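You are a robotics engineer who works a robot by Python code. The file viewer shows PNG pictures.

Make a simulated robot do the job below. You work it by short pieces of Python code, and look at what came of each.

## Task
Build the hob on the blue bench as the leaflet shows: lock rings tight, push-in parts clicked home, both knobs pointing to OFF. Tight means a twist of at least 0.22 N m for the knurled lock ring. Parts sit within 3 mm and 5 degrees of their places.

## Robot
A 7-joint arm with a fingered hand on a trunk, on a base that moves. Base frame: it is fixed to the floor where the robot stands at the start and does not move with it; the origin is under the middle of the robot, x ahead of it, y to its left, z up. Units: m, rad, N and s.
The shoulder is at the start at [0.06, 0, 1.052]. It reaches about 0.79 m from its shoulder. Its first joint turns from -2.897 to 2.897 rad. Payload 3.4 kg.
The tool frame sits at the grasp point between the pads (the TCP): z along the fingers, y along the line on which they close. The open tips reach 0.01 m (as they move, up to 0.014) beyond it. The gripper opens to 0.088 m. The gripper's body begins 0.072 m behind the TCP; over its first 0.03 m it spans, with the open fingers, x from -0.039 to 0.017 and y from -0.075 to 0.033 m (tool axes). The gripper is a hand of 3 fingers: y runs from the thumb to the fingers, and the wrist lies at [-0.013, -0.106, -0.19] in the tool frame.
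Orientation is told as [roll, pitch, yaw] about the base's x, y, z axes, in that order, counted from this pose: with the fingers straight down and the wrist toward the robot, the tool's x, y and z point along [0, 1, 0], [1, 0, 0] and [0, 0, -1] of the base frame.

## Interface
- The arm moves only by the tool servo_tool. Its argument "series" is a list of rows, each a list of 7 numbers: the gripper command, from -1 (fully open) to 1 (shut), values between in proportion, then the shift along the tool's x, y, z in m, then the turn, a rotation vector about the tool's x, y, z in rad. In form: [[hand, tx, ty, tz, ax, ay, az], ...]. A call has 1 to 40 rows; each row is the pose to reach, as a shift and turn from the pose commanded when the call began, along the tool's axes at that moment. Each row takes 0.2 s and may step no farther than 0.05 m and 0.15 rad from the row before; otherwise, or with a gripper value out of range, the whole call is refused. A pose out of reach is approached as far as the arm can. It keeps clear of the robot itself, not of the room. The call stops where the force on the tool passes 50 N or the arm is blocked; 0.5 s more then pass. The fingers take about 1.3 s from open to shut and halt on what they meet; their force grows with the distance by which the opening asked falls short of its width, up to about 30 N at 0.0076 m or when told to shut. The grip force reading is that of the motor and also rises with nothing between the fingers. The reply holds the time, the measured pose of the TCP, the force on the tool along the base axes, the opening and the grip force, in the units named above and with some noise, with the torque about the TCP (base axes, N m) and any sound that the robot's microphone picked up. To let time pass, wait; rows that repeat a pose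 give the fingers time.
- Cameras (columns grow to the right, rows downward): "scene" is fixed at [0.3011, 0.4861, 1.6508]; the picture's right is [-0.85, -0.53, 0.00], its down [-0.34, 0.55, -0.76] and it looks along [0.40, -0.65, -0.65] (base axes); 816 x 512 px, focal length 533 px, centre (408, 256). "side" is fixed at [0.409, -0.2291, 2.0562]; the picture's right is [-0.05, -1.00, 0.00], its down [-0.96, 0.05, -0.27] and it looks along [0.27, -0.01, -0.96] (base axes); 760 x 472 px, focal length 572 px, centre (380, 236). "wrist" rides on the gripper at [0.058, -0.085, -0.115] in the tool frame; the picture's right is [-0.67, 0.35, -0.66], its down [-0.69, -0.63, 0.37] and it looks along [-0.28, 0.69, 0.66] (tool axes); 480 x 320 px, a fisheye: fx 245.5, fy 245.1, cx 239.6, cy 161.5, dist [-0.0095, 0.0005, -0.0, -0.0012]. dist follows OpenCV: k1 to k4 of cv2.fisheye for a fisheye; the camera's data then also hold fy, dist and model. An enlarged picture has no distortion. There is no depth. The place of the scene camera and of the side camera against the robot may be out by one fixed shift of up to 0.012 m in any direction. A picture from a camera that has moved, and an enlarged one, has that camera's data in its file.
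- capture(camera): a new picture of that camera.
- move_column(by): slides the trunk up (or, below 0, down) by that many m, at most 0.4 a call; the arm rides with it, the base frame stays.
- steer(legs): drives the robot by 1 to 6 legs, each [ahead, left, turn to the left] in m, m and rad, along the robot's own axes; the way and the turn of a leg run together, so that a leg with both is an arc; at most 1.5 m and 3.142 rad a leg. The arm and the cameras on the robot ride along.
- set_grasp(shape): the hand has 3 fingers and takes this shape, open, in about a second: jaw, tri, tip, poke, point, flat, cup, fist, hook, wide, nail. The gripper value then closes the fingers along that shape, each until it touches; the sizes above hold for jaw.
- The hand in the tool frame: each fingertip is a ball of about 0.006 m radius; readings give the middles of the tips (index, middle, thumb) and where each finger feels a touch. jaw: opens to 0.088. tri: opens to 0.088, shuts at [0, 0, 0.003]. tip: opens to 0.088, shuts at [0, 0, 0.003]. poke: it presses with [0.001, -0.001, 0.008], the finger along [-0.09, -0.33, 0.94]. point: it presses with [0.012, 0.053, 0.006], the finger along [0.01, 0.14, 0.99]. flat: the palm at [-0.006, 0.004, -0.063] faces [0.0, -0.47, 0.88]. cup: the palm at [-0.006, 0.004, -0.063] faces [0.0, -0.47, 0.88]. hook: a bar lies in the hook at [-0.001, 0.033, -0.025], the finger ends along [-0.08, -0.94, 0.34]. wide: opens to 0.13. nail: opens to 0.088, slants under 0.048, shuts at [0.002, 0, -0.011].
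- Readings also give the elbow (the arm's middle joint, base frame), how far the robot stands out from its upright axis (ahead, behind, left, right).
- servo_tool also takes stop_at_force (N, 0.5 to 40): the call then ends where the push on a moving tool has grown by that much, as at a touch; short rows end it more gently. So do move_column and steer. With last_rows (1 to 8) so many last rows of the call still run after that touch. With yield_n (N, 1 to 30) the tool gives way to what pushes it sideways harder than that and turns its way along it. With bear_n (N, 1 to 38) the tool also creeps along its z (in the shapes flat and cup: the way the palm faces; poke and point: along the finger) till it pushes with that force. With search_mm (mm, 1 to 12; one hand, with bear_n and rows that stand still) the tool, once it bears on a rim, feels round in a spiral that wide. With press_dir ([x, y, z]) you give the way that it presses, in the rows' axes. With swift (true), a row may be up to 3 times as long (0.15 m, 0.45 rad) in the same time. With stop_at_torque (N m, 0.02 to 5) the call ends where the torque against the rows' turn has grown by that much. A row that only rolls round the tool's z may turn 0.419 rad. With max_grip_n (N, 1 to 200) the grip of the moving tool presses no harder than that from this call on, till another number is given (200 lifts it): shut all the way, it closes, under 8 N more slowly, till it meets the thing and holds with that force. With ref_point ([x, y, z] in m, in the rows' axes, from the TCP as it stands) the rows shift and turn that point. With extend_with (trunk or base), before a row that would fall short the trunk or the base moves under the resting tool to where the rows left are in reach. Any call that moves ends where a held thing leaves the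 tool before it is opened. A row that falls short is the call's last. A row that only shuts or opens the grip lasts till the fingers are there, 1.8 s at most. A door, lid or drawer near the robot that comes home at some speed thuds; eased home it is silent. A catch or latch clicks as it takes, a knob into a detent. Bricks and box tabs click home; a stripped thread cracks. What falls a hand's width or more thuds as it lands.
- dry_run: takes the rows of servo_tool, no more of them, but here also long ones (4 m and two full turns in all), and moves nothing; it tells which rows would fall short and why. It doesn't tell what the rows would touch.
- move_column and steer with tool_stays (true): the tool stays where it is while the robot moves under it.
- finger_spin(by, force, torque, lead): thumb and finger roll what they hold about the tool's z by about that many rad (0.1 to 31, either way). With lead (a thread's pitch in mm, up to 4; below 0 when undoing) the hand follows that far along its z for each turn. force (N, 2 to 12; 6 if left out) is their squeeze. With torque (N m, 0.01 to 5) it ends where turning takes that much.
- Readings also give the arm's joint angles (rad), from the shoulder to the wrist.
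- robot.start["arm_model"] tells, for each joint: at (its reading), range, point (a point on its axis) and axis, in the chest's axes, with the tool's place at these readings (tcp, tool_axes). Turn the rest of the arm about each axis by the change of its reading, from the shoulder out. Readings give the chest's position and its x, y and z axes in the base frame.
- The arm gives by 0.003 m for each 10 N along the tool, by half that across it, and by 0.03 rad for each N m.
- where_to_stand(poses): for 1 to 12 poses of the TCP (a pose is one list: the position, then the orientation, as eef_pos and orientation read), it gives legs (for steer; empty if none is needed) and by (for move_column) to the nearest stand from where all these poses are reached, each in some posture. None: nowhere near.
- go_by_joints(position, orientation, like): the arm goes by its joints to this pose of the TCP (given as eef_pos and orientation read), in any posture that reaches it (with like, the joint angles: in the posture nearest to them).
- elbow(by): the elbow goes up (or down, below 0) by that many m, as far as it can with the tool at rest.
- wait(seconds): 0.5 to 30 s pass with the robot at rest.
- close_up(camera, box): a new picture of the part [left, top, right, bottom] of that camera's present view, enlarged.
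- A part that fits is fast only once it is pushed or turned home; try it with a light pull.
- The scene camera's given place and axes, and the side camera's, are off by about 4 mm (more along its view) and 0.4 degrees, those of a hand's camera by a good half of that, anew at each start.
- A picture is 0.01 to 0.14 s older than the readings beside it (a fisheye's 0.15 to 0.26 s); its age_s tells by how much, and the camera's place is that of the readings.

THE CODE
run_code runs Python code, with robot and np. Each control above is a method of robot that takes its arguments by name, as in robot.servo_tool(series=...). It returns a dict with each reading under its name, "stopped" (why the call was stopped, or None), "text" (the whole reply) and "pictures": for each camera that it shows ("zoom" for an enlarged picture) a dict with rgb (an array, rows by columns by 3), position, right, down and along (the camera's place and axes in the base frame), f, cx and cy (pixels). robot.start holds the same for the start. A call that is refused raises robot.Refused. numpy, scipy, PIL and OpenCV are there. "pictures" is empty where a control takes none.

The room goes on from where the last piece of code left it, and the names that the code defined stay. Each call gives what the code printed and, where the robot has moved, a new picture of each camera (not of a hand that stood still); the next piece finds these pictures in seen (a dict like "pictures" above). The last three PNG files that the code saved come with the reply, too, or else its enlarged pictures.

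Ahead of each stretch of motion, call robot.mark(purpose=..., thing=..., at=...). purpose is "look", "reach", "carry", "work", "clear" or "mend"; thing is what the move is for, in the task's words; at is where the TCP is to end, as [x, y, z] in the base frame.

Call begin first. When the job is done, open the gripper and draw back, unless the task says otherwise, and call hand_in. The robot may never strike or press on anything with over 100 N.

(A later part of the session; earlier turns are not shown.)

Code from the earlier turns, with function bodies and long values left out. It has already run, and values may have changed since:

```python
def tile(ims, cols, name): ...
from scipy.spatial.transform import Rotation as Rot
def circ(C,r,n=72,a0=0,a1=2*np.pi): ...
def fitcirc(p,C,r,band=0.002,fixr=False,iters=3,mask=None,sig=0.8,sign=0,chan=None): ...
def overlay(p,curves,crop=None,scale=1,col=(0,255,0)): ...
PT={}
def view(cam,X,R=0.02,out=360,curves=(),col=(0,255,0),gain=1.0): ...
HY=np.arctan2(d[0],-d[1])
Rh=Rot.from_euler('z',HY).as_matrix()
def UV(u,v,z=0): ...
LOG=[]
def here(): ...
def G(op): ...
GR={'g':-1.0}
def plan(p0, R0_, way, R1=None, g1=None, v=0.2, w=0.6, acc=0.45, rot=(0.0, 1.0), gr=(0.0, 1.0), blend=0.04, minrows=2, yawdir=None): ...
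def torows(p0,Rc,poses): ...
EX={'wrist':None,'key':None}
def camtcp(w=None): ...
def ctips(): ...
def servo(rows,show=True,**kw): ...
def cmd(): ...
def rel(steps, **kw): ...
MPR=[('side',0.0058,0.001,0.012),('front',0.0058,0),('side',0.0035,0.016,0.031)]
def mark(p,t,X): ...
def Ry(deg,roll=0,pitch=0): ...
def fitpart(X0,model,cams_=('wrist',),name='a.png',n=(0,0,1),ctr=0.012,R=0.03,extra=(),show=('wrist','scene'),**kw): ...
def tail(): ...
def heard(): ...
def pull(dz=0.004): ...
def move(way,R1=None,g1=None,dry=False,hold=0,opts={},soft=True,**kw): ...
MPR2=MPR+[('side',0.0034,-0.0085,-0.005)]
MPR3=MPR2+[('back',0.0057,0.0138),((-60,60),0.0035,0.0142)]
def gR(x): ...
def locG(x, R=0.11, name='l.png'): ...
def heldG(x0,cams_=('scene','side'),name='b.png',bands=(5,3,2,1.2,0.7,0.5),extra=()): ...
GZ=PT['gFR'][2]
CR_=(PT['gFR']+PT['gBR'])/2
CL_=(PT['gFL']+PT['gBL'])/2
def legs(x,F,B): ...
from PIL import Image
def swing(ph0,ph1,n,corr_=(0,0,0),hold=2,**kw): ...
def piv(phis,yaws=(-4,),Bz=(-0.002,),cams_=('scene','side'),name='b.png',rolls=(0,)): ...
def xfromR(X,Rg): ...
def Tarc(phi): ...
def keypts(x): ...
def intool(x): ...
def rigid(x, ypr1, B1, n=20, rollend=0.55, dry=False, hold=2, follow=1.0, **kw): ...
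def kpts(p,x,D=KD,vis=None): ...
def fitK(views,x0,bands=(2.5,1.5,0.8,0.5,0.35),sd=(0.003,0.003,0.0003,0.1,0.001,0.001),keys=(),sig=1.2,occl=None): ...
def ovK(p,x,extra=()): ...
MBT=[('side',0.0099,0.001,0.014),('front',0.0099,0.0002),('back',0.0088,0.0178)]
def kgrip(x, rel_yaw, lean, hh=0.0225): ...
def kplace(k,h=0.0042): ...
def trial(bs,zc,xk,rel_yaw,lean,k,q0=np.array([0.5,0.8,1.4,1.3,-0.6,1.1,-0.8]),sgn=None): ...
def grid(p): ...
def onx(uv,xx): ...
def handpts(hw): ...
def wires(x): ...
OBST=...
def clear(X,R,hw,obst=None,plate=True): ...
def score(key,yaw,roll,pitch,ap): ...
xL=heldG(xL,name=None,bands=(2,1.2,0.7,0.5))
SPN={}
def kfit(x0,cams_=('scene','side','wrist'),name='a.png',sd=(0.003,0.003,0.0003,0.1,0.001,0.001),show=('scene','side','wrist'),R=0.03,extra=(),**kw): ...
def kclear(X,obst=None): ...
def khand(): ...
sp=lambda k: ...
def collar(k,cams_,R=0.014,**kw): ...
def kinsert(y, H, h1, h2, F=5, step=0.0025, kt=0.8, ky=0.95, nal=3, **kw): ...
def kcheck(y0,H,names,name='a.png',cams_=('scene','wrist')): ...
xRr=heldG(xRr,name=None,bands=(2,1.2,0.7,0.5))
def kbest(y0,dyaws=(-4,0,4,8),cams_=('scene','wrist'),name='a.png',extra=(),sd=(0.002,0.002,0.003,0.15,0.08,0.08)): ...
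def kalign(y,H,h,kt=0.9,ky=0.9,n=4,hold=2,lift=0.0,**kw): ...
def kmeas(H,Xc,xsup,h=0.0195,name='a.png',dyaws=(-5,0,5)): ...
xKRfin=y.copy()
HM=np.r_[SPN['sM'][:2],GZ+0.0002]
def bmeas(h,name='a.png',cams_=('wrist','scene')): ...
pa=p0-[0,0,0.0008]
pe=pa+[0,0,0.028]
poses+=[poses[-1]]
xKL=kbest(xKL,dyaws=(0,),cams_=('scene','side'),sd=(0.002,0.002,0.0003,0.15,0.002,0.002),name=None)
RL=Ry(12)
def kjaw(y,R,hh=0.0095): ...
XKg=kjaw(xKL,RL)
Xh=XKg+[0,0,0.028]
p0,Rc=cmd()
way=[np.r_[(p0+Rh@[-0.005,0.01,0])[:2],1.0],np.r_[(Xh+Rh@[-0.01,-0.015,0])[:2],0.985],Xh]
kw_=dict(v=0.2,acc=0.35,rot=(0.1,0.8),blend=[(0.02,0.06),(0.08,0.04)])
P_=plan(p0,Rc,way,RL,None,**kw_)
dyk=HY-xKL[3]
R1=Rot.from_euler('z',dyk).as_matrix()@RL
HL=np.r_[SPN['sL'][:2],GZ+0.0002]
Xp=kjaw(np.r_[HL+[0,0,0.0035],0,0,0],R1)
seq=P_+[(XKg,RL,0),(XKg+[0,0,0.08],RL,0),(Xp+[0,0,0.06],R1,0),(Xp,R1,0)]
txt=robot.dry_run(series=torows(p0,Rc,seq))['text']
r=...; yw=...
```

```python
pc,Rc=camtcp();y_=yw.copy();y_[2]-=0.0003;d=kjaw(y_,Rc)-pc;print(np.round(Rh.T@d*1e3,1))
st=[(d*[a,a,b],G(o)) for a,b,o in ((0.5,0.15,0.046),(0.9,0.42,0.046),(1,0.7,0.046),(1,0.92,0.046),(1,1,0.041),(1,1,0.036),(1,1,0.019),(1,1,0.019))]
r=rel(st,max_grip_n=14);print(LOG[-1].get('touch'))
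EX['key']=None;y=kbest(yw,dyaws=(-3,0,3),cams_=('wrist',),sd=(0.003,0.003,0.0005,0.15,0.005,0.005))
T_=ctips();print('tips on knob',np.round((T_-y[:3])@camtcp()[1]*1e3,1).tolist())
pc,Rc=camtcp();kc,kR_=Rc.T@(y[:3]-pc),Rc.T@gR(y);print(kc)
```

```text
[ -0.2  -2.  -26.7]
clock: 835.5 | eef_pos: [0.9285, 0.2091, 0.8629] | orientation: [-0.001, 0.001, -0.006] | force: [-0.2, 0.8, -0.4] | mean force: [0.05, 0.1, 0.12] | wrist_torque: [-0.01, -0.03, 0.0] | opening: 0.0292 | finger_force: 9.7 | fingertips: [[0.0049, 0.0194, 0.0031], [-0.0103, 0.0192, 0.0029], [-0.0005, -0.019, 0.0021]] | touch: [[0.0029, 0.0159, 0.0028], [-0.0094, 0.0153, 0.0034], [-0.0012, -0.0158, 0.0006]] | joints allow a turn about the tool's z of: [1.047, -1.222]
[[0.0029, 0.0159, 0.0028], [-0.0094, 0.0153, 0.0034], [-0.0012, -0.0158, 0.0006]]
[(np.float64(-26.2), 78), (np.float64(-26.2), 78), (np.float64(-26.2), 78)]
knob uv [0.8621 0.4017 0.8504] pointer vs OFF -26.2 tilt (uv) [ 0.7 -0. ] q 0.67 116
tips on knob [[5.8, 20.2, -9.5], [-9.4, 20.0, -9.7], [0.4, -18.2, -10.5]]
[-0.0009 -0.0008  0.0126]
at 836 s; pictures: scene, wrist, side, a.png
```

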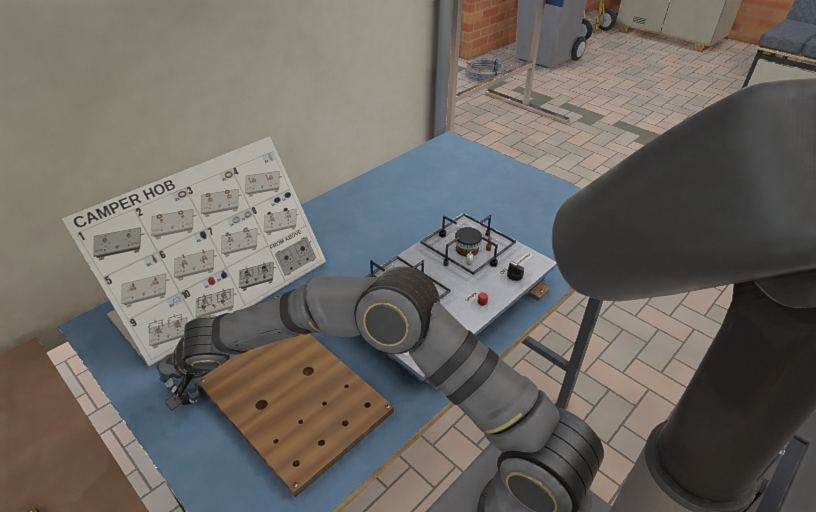

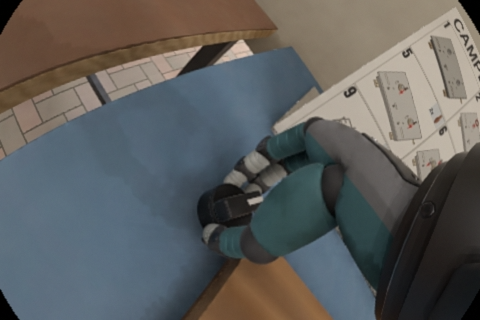

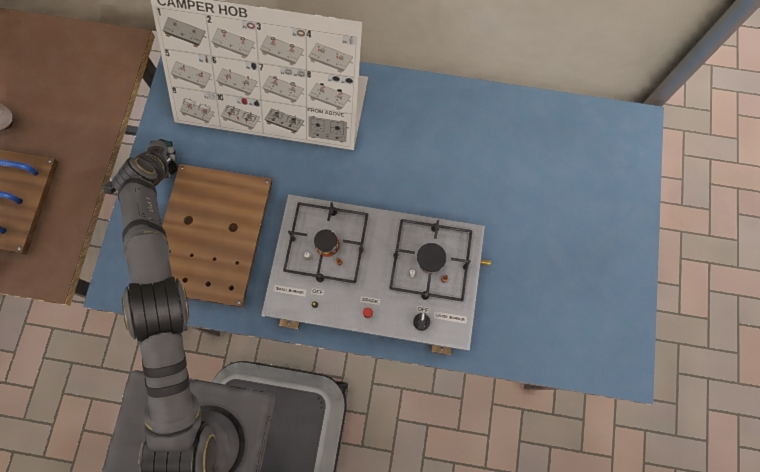

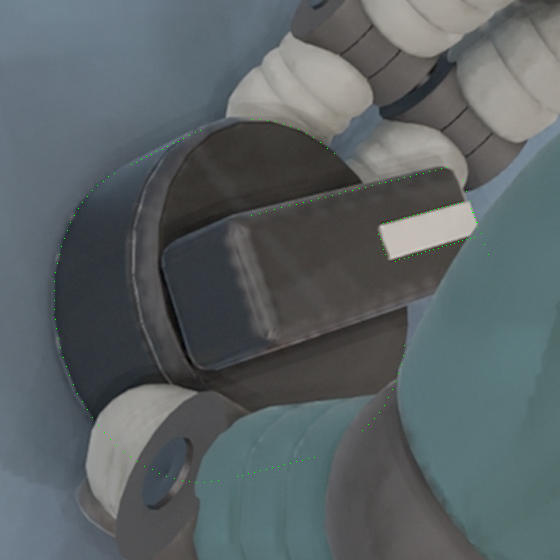

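```python
p0,R0c=cmd();pc,Rc=camtcp();Rz_=Rot.from_euler('z',HY-y[3]-np.radians(0.5)).as_matrix();R1=Rz_@R0c
pe=HL+[0,0,0.021]-R1@kc
mark('carry','knob',pe-[0,0,0.0175])
way=[np.r_[p0[:2],0.95],np.r_[(pe+Rh@[0,0.01,0])[:2],0.992],pe];kw_=dict(v=0.17,acc=0.3,rot=(0.12,0.8),blend=[(0.05,0.07),(0.06,0.03)])
P_=plan(p0,R0c,way,R1,None,**kw_);print(len(P_),[int(clear(p,R,21,plate=False)*1e3) for p,R,g in P_],[int(kclear(p+R@kc)*1e3) for p,R,g in P_])
r=move(way,R1,None,hold=3,**kw_);print(LOG[-1].get('touch'))
XcL=HL+[0,0,0.0002]
y=kmeas(HL,XcL,xL,h=0.021,dyaws=(-3,0,3))
pc,Rc=camtcp();print('in tool',(Rc.T@(y[:3]-pc)*1e3).round(1),(kc*1e3).round(1),np.degrees(Rot.from_matrix(Rc.T@gR(y)@kR_.T).as_rotvec()).round(1))
```

```text
20 [276, 278, 282, 273, 253, 224, 196, 169, 146, 123, 100, 79, 57, 43, 45, 44, 43, 32, 18, 15] [311, 308, 304, 286, 259, 231, 204, 178, 151, 123, 96, 72, 53, 38, 37, 41, 33, 25, 8, 2]
clock: 841.6 | eef_pos: [0.5913, -0.1168, 0.9439] | orientation: [-0.006, 0.001, 0.447] | force: [-0.2, -0.1, 0.1] | mean force: [-0.09, 0.14, -0.24] | wrist_torque: [0.0, -0.03, 0.01] | opening: 0.0271 | finger_force: 9.5 | fingertips: [[0.0051, 0.0181, 0.0027], [-0.0092, 0.0178, 0.003], [-0.0005, -0.0197, 0.0016]] | touch: [[0.0035, 0.0146, 0.0028], [-0.0076, 0.0141, 0.0029], [-0.0013, -0.0163, 0.0012]] | joints allow a turn about the tool's z of: [0.873, -2.618]
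[[0.0035, 0.0146, 0.0028], [-0.0076, 0.0141, 0.0029], [-0.0013, -0.0163, 0.0012]]
support fit q 0.86 corr [-0.4  -0.29  0.07  0.4  -1.05 -0.21]
[(np.float64(0.2), 178), (np.float64(0.2), 178), (np.float64(0.2), 178)]
knob uv [0.6023 0.0093 0.9306] pointer vs OFF 0.2 tilt (uv) [1.9 0.4] q 0.79 224
off [-0.49 -0.25 20.76]
tips on knob [[10.5, 17.1, 10.8], [-16.1, -10.5, 11.0]] meas-cam [0.7 0.4 0.1]
in tool [-1.8 -0.9 13.2] [-0.9 -0.8 12.6] [ 0.9  0.9 -0.8]
at 842 s; pictures: scene, wrist, side, a.png
```

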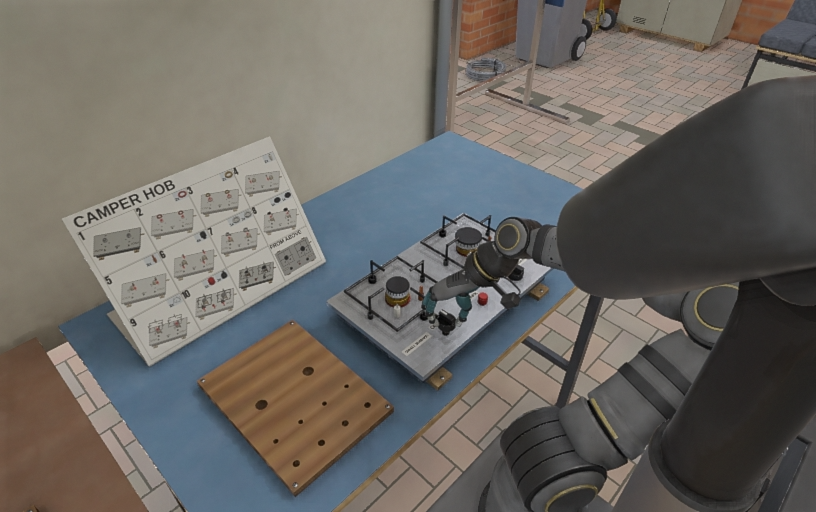

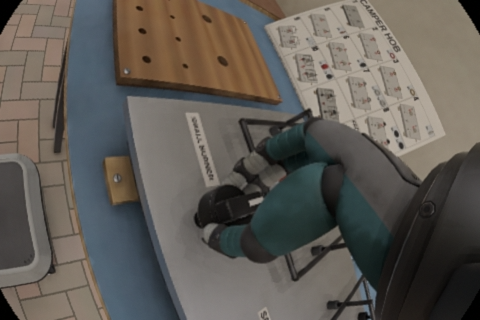

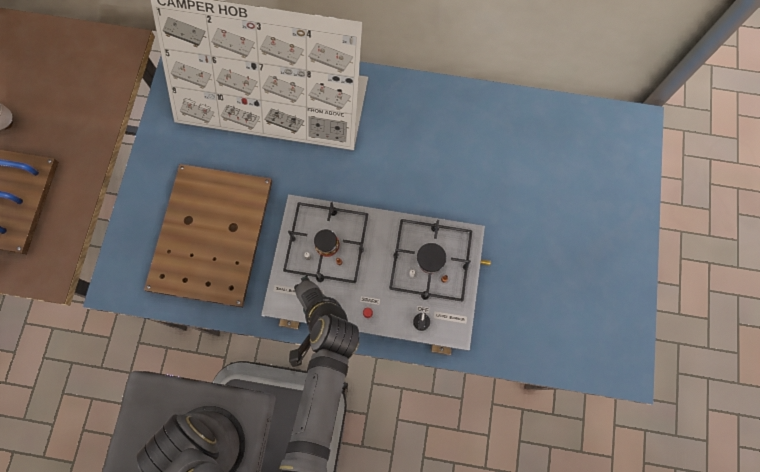

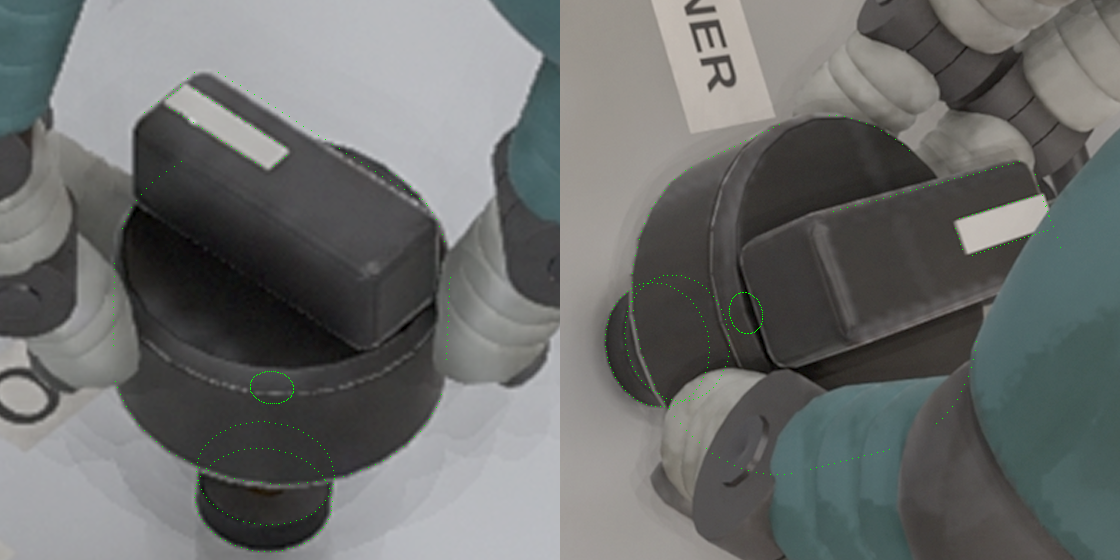

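```python
r=kinsert(y,HL,0.0188,0.0110,F=4,step=0.0014,nal=2,ky=0.8,kt=0.7);tail()
if not r['stopped']:
    mark('work','knob',cmd()[0]-[0,0,0.0075])
    r=rel([((0,0,-z),G(0.014)) for z in (0.0008,0.0017,0.0024,0.0024)],max_grip_n=14,stop_at_force=6);tail()
pc,Rc=camtcp();h_=(pc+Rc@kc)[2]-GZ
y=kmeas(HL,XcL,xL,h=h_,dyaws=(-3,0,3))
```

```text
clock: 843.7 | eef_pos: [0.591, -0.1157, 0.9336] | orientation: [-0.012, -0.024, 0.445] | force: [-0.8, -1.1, 0.2] | wrist_torque: [-0.02, 0.03, -0.02] | opening: 0.027 | finger_force: 10.4 | fingertips: [[0.0051, 0.0181, 0.0027], [-0.0092, 0.0178, 0.003], [-0.0005, -0.0197, 0.0016]] | touch: [[0.0037, 0.0146, 0.0018], [-0.0079, 0.0148, 0.0032], [-0.0001, -0.0169, 0.0019]] | joints allow a turn about the tool's z of: [0.873, -2.793]

clock: 844.9 | eef_pos: [0.5924, -0.1178, 0.9315] | orientation: [-0.012, -0.024, 0.445] | force: [-1.3, -0.8, -0.3] | wrist_torque: [-0.03, 0.02, -0.01] | opening: 0.0267 | finger_force: 9.6 | fingertips: [[0.0051, 0.0181, 0.0027], [-0.0092, 0.0178, 0.003], [-0.0008, -0.0209, 0.0019]] | touch: [[0.0045, 0.0154, 0.0015], [-0.0082, 0.0147, 0.0033], [-0.0003, -0.0169, 0.0017]] | joints allow a turn about the tool's z of: [0.873, -2.793]

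support fit q 0.88 corr [-0.13 -0.37  1.7   1.   -1.18  0.62]
[(np.float64(-0.1), 178), (np.float64(-0.1), 178), (np.float64(-0.1), 178)]
knob uv [0.603  0.0097 0.9181] pointer vs OFF -0.1 tilt (uv) [ 0.5 -0.1] q 0.8 222
off [0.14 0.18 8.22]
tips on knob [[11.4, 17.5, 10.1], [-15.7, -11.2, 9.9]] meas-cam [ 0.6 -1.   1.1]
at 845 s; pictures: scene, wrist, side, a.png
```

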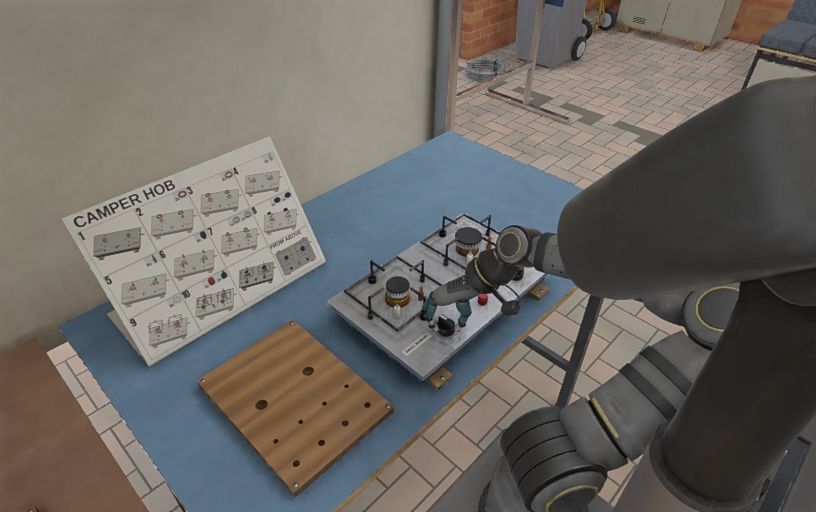

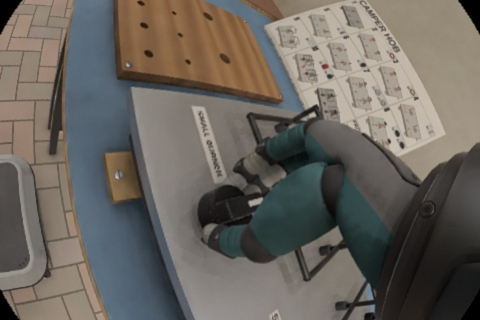

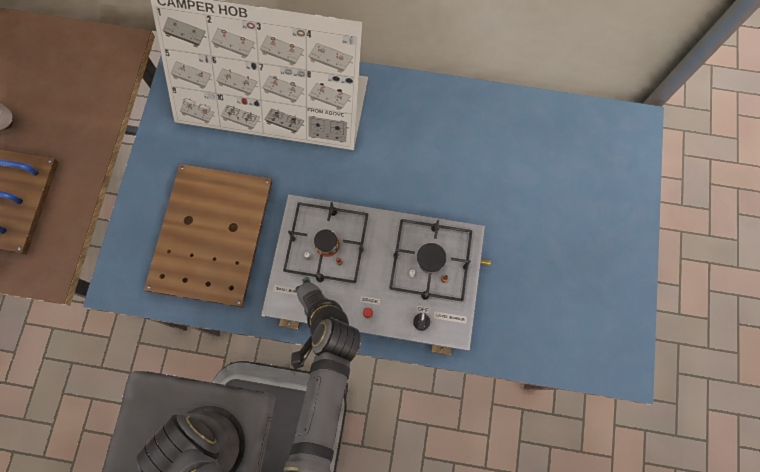

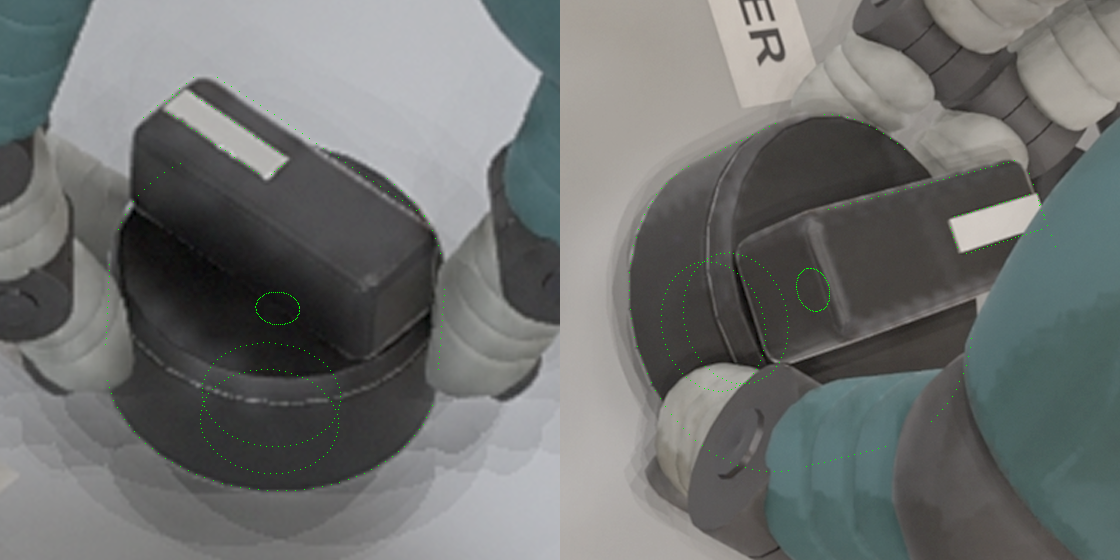

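```python
r=rel([((0,0,-z),None) for z in (0.0015,0.003,0.0042,0.0053,0.0063,0.0072,0.008,0.0086)],stop_at_force=10);tail()
if heard():
    r=pull((max(r['force'][2],0)+2.4)/1650)
    if r['mean force'][2]>-1.5: r=pull(0.001)
y=kmeas(HL,XcL,xL,h=0.004,dyaws=(-3,0,3))
```

```text
clock: 846.6 | eef_pos: [0.5926, -0.1165, 0.9269] | orientation: [-0.013, -0.022, 0.445] | force: [-4.9, 2.7, 8.0] | wrist_torque: [-0.04, 0.0, 0.0] | opening: 0.0253 | finger_force: 14.1 | fingertips: [[0.0049, 0.0171, 0.0038], [-0.0095, 0.0171, 0.0031], [-0.0002, -0.0201, 0.0018]] | touch: [[0.0028, 0.0141, 0.0028], [-0.0089, 0.0139, 0.003], [-0.0012, -0.0168, 0.0021]] | joints allow a turn about the tool's z of: [0.873, -2.793] | heard: snap
heard: snap
clock: 847.5 | eef_pos: [0.5911, -0.117, 0.9272] | orientation: [-0.012, -0.021, 0.448] | force: [-2.0, -0.6, -6.0] | mean force: [-1.98, -0.87, -4.97] | wrist_torque: [0.0, 0.01, 0.0] | opening: 0.0246 | finger_force: 13.9 | fingertips: [[0.0049, 0.0171, 0.0038], [-0.0094, 0.018, 0.0028], [-0.0002, -0.0201, 0.0018]] | touch: [[0.0029, 0.0143, 0.0017], [-0.0086, 0.0136, 0.003], [-0.0008, -0.0163, 0.0017]] | joints allow a turn about the tool's z of: [0.873, -2.793]

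rose 0.3 mm
support fit q 0.91 corr [-0.59 -0.9  -0.03 -2.44 -4.    0.95]
[(np.float64(0.3), 171), (np.float64(0.3), 169), (np.float64(0.3), 168)]
knob uv [0.6026 0.0097 0.9139] pointer vs OFF 0.3 tilt (uv) [ 0.8 -0.5] q 0.79 216
off [-0.2   0.12  4.05]
tips on knob [[10.2, 17.2, 9.6], [-16.2, -9.5, 10.8]] meas-cam [ 0.2 -1.   0.2]
at 848 s; pictures: scene, wrist, side, a.png
```

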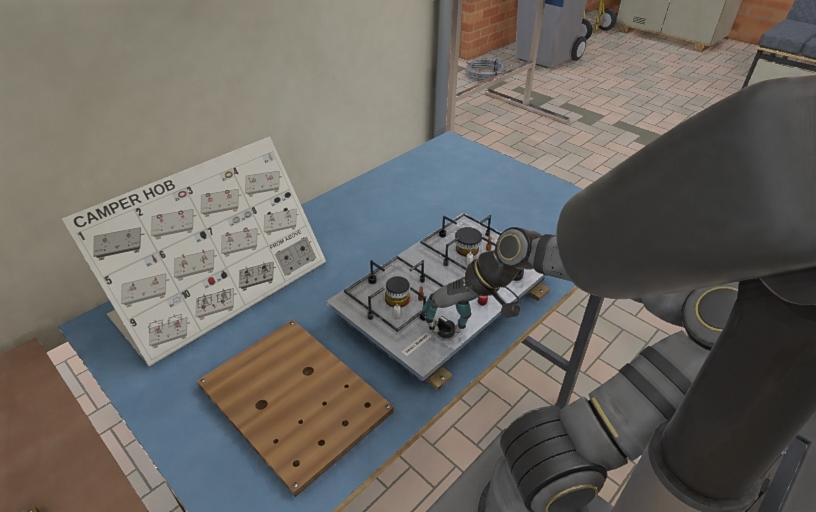

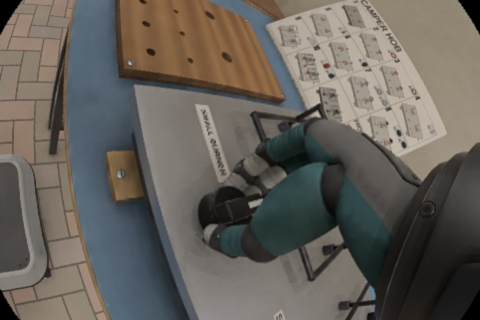

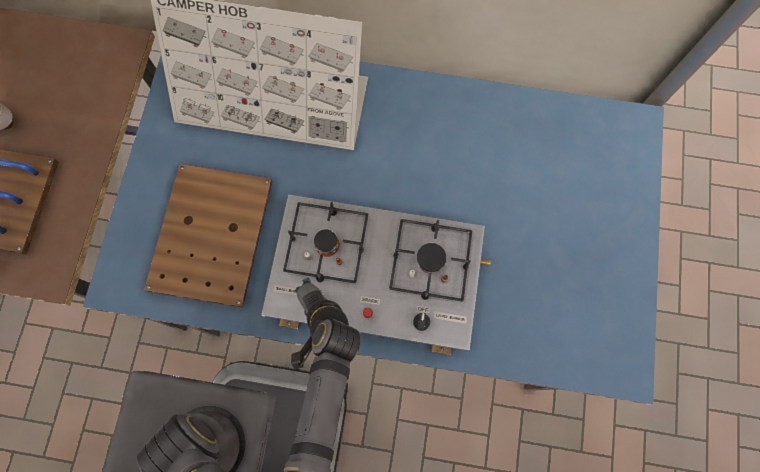

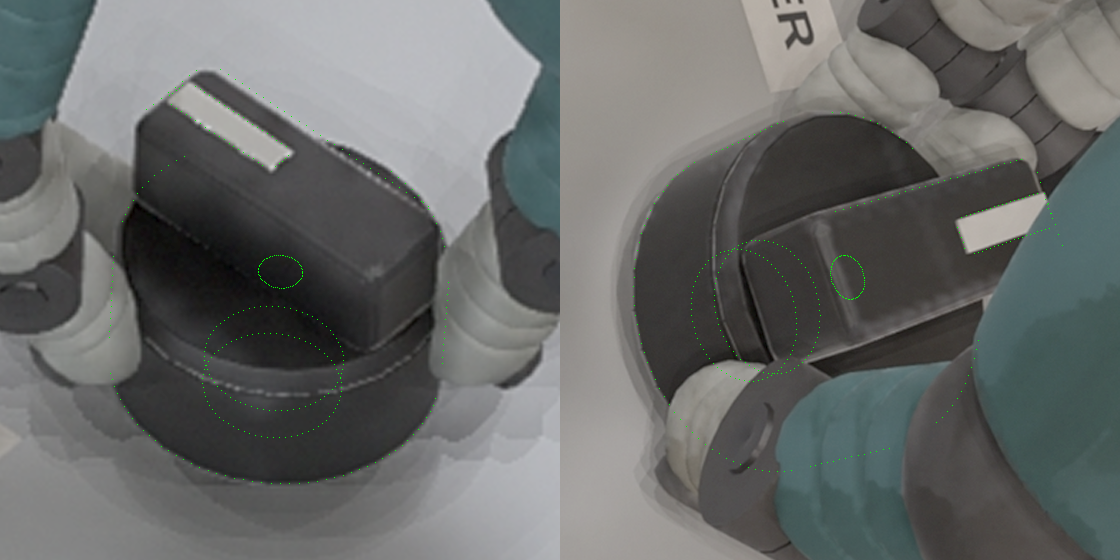

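```python
p0,Rc=cmd();pa=p0-[0,0,0.0018];pe=np.r_[UV(0.57,-0.04)[:2],1.06]
mark('clear','knob',pe)
poses=[(pa,Rc,G(0.036)),(pa,Rc,G(0.046))];g_old=GR['g'];GR['g']=G(0.046)
P_=plan(pa,Rc,[pa+[0,0,0.07],pe],None,-1.0,v=0.12,acc=0.3,gr=(0.45,1.0),blend=[(0.025,0.04)])
print([int(clear(p,R,29+ (G(0.046)-g)*21,obst=[o for o in OBST if abs(o[2]-0.0035)>1e-6],plate=False)*1e3) for p,R,g in P_])
rows=torows(p0,Rc,poses+P_);txt=robot.dry_run(series=rows)['text'];print(txt.split('\nfingertips')[0])
if 'every row is in reach' in txt:
    GR['g']=-1.0;r=servo(rows);tail()
else: GR['g']=g_old
```

```text
[20, 24, 31, 39, 52, 67, 83, 95, 100]
every row is in reach
clock: 851.1 | eef_pos: [0.5485, -0.1604, 1.0597] | orientation: [-0.013, -0.023, 0.446] | force: [0.4, 0.1, 0.3] | wrist_torque: [-0.01, 0.02, -0.01] | opening: 0.0823 | finger_force: 0.1 | fingertips: [[0.0056, 0.0493, 0.0024], [-0.0094, 0.0504, 0.0039], [0.0004, -0.0505, 0.0011]] | joints allow a turn about the tool's z of: [0.349, -1.396]
at 851 s; pictures: scene, wrist, side
```

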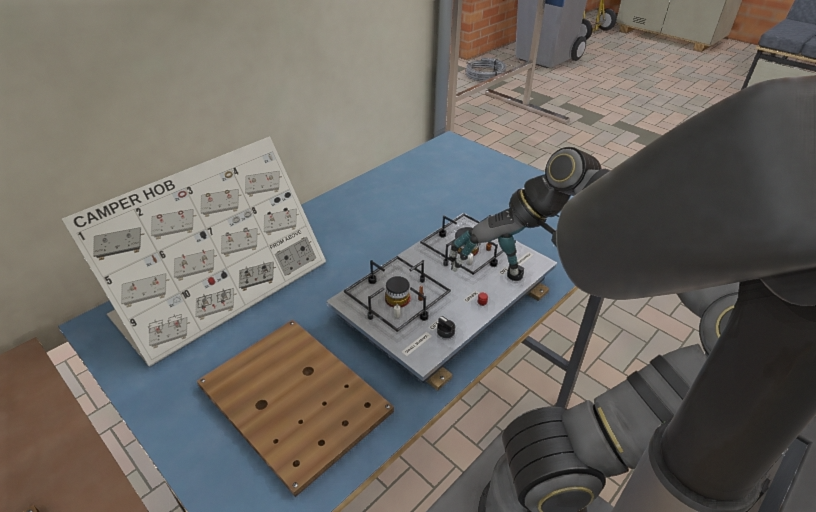

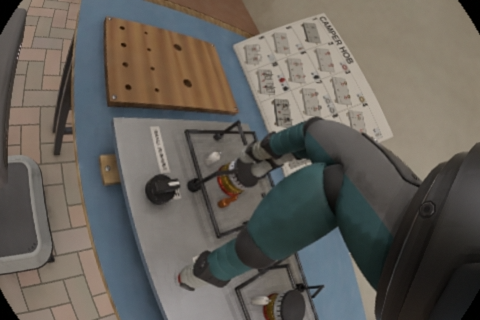

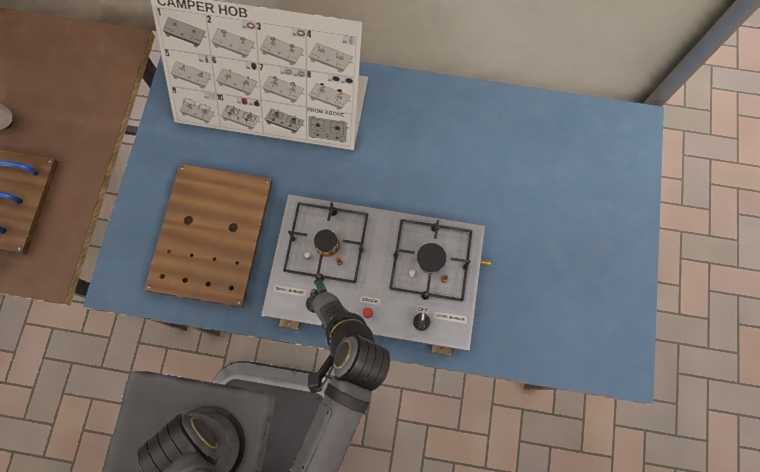

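```python
EX['key']=None
xL=heldG(xL,name=None,bands=(2,1.2,0.7,0.5));legs(xL,'gFL','gBL');xRr=heldG(xRr,name=None,bands=(2,1.2,0.7,0.5));legs(xRr,'gFR','gBR')
locG(xL,name=None)
yl=kbest(y,dyaws=(0,),cams_=('scene','wrist'),name=None);print('left knob off',np.round(Rh.T@(yl[:3]-HL)*1e3,2))
yr=kbest(xKRfin,dyaws=(0,),cams_=('side',),sd=(0.001,0.001,0.0003,0.15,0.003,0.003),name=None)
print(MPR,MPR2,MPR3)
ims=[]
for nm,X in (('PL',PT['pL']),('PR',PT['pR'])):
    row=[]
    for c in ('scene','side','wrist'):
        p=view(c,X+[0,0,0.017],0.024,420,gain=1.3)
        row.append(overlay(p,[circ(X,0.0058),circ(X+[0,0,0.0135],0.0058),circ(X+[0,0,0.0355],0.0015,24)]))
    ims+=row
tile(ims,3,'a.png')
b=robot.close_up(camera='side',box=[255,185,505,355])['pictures']['zoom'];Image.fromarray(b['rgb']).save('b.png')
c=robot.close_up(camera='scene',box=[320,200,570,385])['pictures']['zoom'];Image.fromarray(c['rgb']).save('c.png')
```

```text
support [ 0.7154 -0.147   0.9094] yaw -12.27 tilt rotvec deg [ 0.02 -0.01] q 0.92
front leg [ 0.05 -0.7  -0.26] back leg [ 0.19 -0.27 -0.24] feet [-0.22 -0.28]
support [ 0.6682 -0.3582  0.9093] yaw -12.44 tilt rotvec deg [ 0.   -0.02] q 0.89
front leg [-0.46 -0.56 -0.36] back leg [-0.46 -0.52 -0.35] feet [-0.33 -0.35]
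support fit q 0.81 corr [-1.32 -1.08  0.68  2.18 -1.02  0.04]
[(np.float64(1.4), 234)]
knob uv [0.6028 0.0095 0.9137] pointer vs OFF 1.4 tilt (uv) [ 0.2 -0.7] q 0.7 336
left knob off [-0.03 -0.01  3.86]
[(np.float64(-0.7), 122)]
knob uv [ 0.6022 -0.2067  0.9135] pointer vs OFF -0.7 tilt (uv) [ 0.3 -0. ] q 0.72 170
[('side', 0.0058, 0.001, 0.012), ('front', 0.0058, 0), ('side', 0.0035, 0.016, 0.031)] [('side', 0.0058, 0.001, 0.012), ('front', 0.0058, 0), ('side', 0.0035, 0.016, 0.031), ('side', 0.0034, -0.0085, -0.005)] [('side', 0.0058, 0.001, 0.012), ('front', 0.0058, 0), ('side', 0.0035, 0.016, 0.031), ('side', 0.0034, -0.0085, -0.005), ('back', 0.0057, 0.0138), ((-60, 60), 0.0035, 0.0142)]
at 851 s; pictures: a.png, b.png, c.png
```

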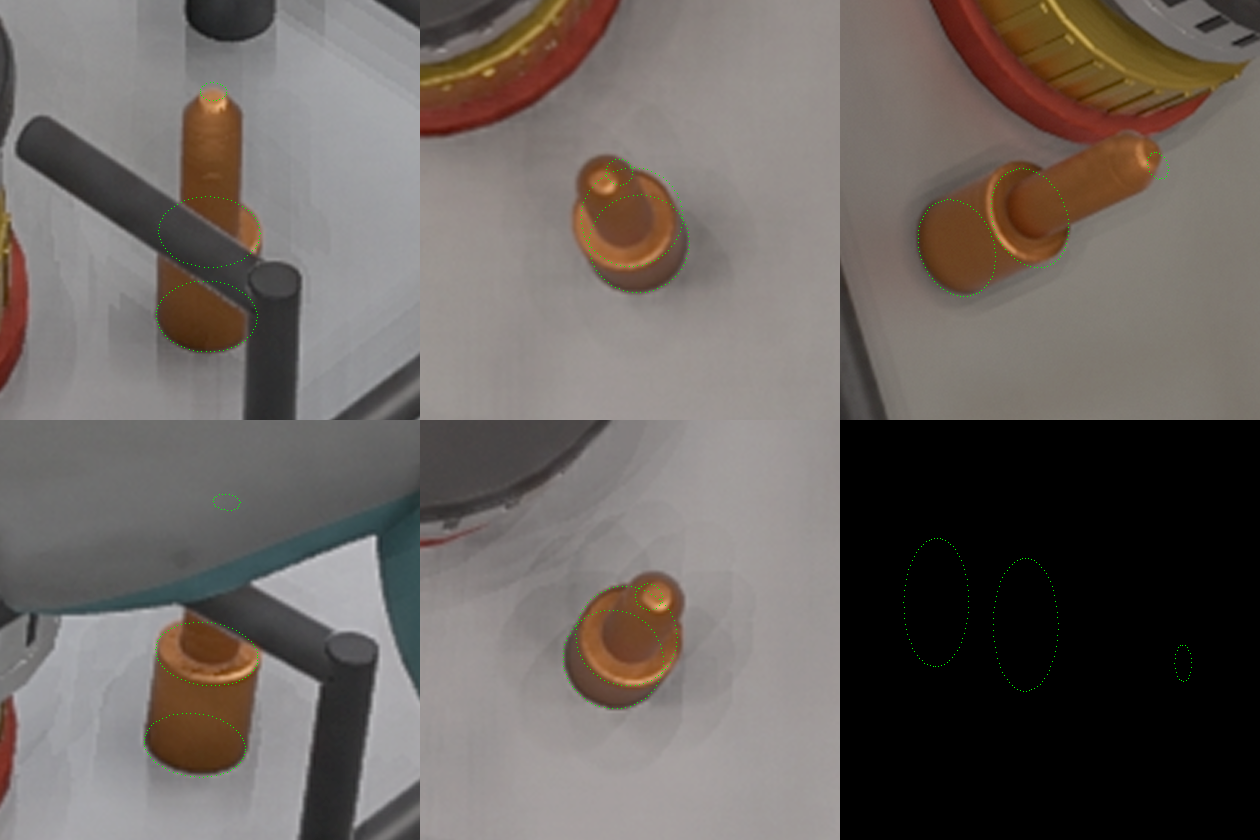

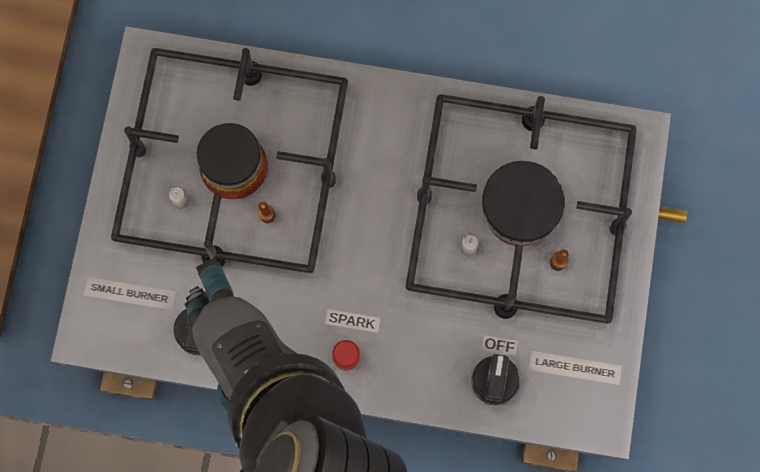

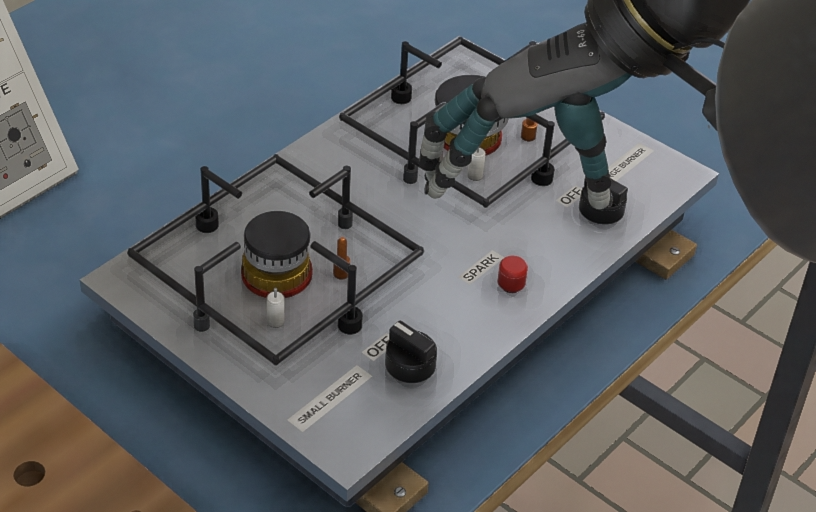

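```python
ims=[]
for nm,C,r0_,cs in (('left',CL_,0.0205,('scene','side')),('right',CR_,0.026,('side',))):
    X0=np.r_[C[:2],0.951]
    for c in cs:
        p=view(c,X0-[0,0,0.012],0.042,520,gain=1.4)
        Cc,rr,e=fitcirc(p,X0-[0,0,0.0005],r0_,band=0.003,iters=5,sig=1.5)
        print(nm,c,'cap centre off (u,v) mm',np.round((Rh.T@(Cc-X0))[:2]*1e3,2),'r',round(rr*1e3,2),'err',round(e,2))
        ims.append(overlay(p,[circ(X0,rr,120)]))
tile(ims,3,'a.png')
print([ (round(r['clock']),l) for r in LOG for l in r['text'].split('\n') if l.startswith('heard') and r['clock']>700])
print(max(np.linalg.norm(r['force']) for r in LOG))
```

```text
left scene cap centre off (u,v) mm [-1.24 -0.34] r 22.55 err 0.14
left side cap centre off (u,v) mm [-1.9 -0.7] r 23.33 err 0.14
right side cap centre off (u,v) mm [-1.06  0.63] r 29.78 err 0.1
[(723, 'heard: pop'), (737, 'heard: snap'), (795, 'heard: snap'), (823, 'heard: snap'), (847, 'heard: snap')]
12.015406776301832
at 851 s; pictures: a.png
```

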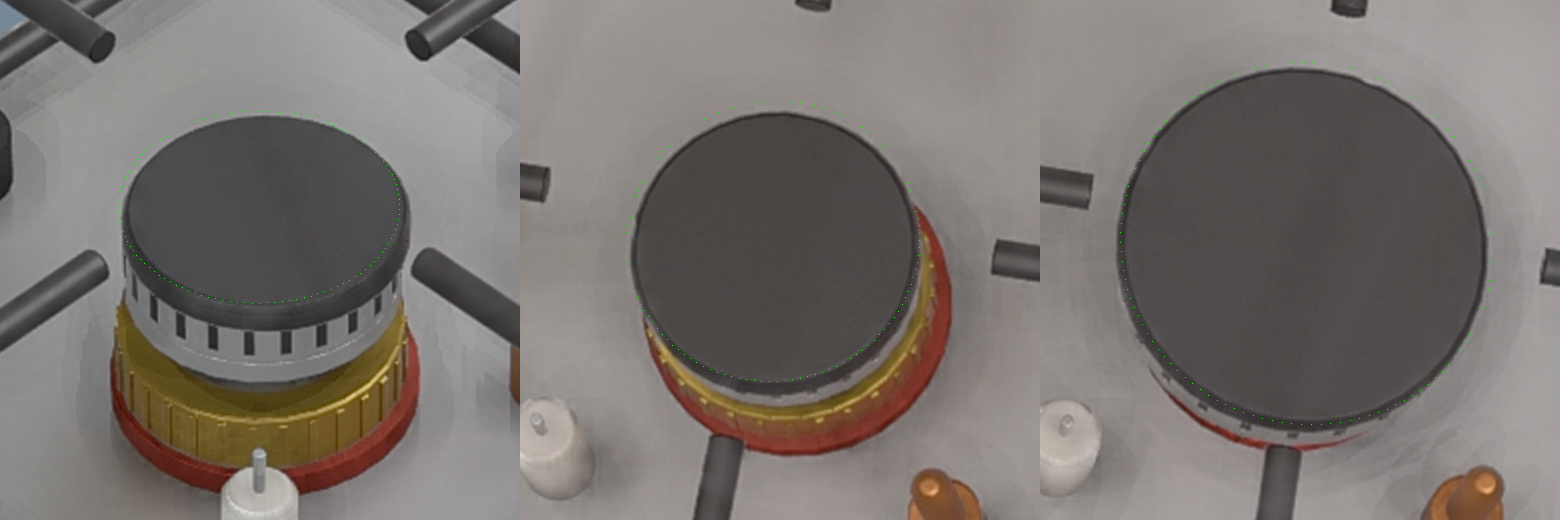

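Request:
hand_in()

```text
Handed in.
```

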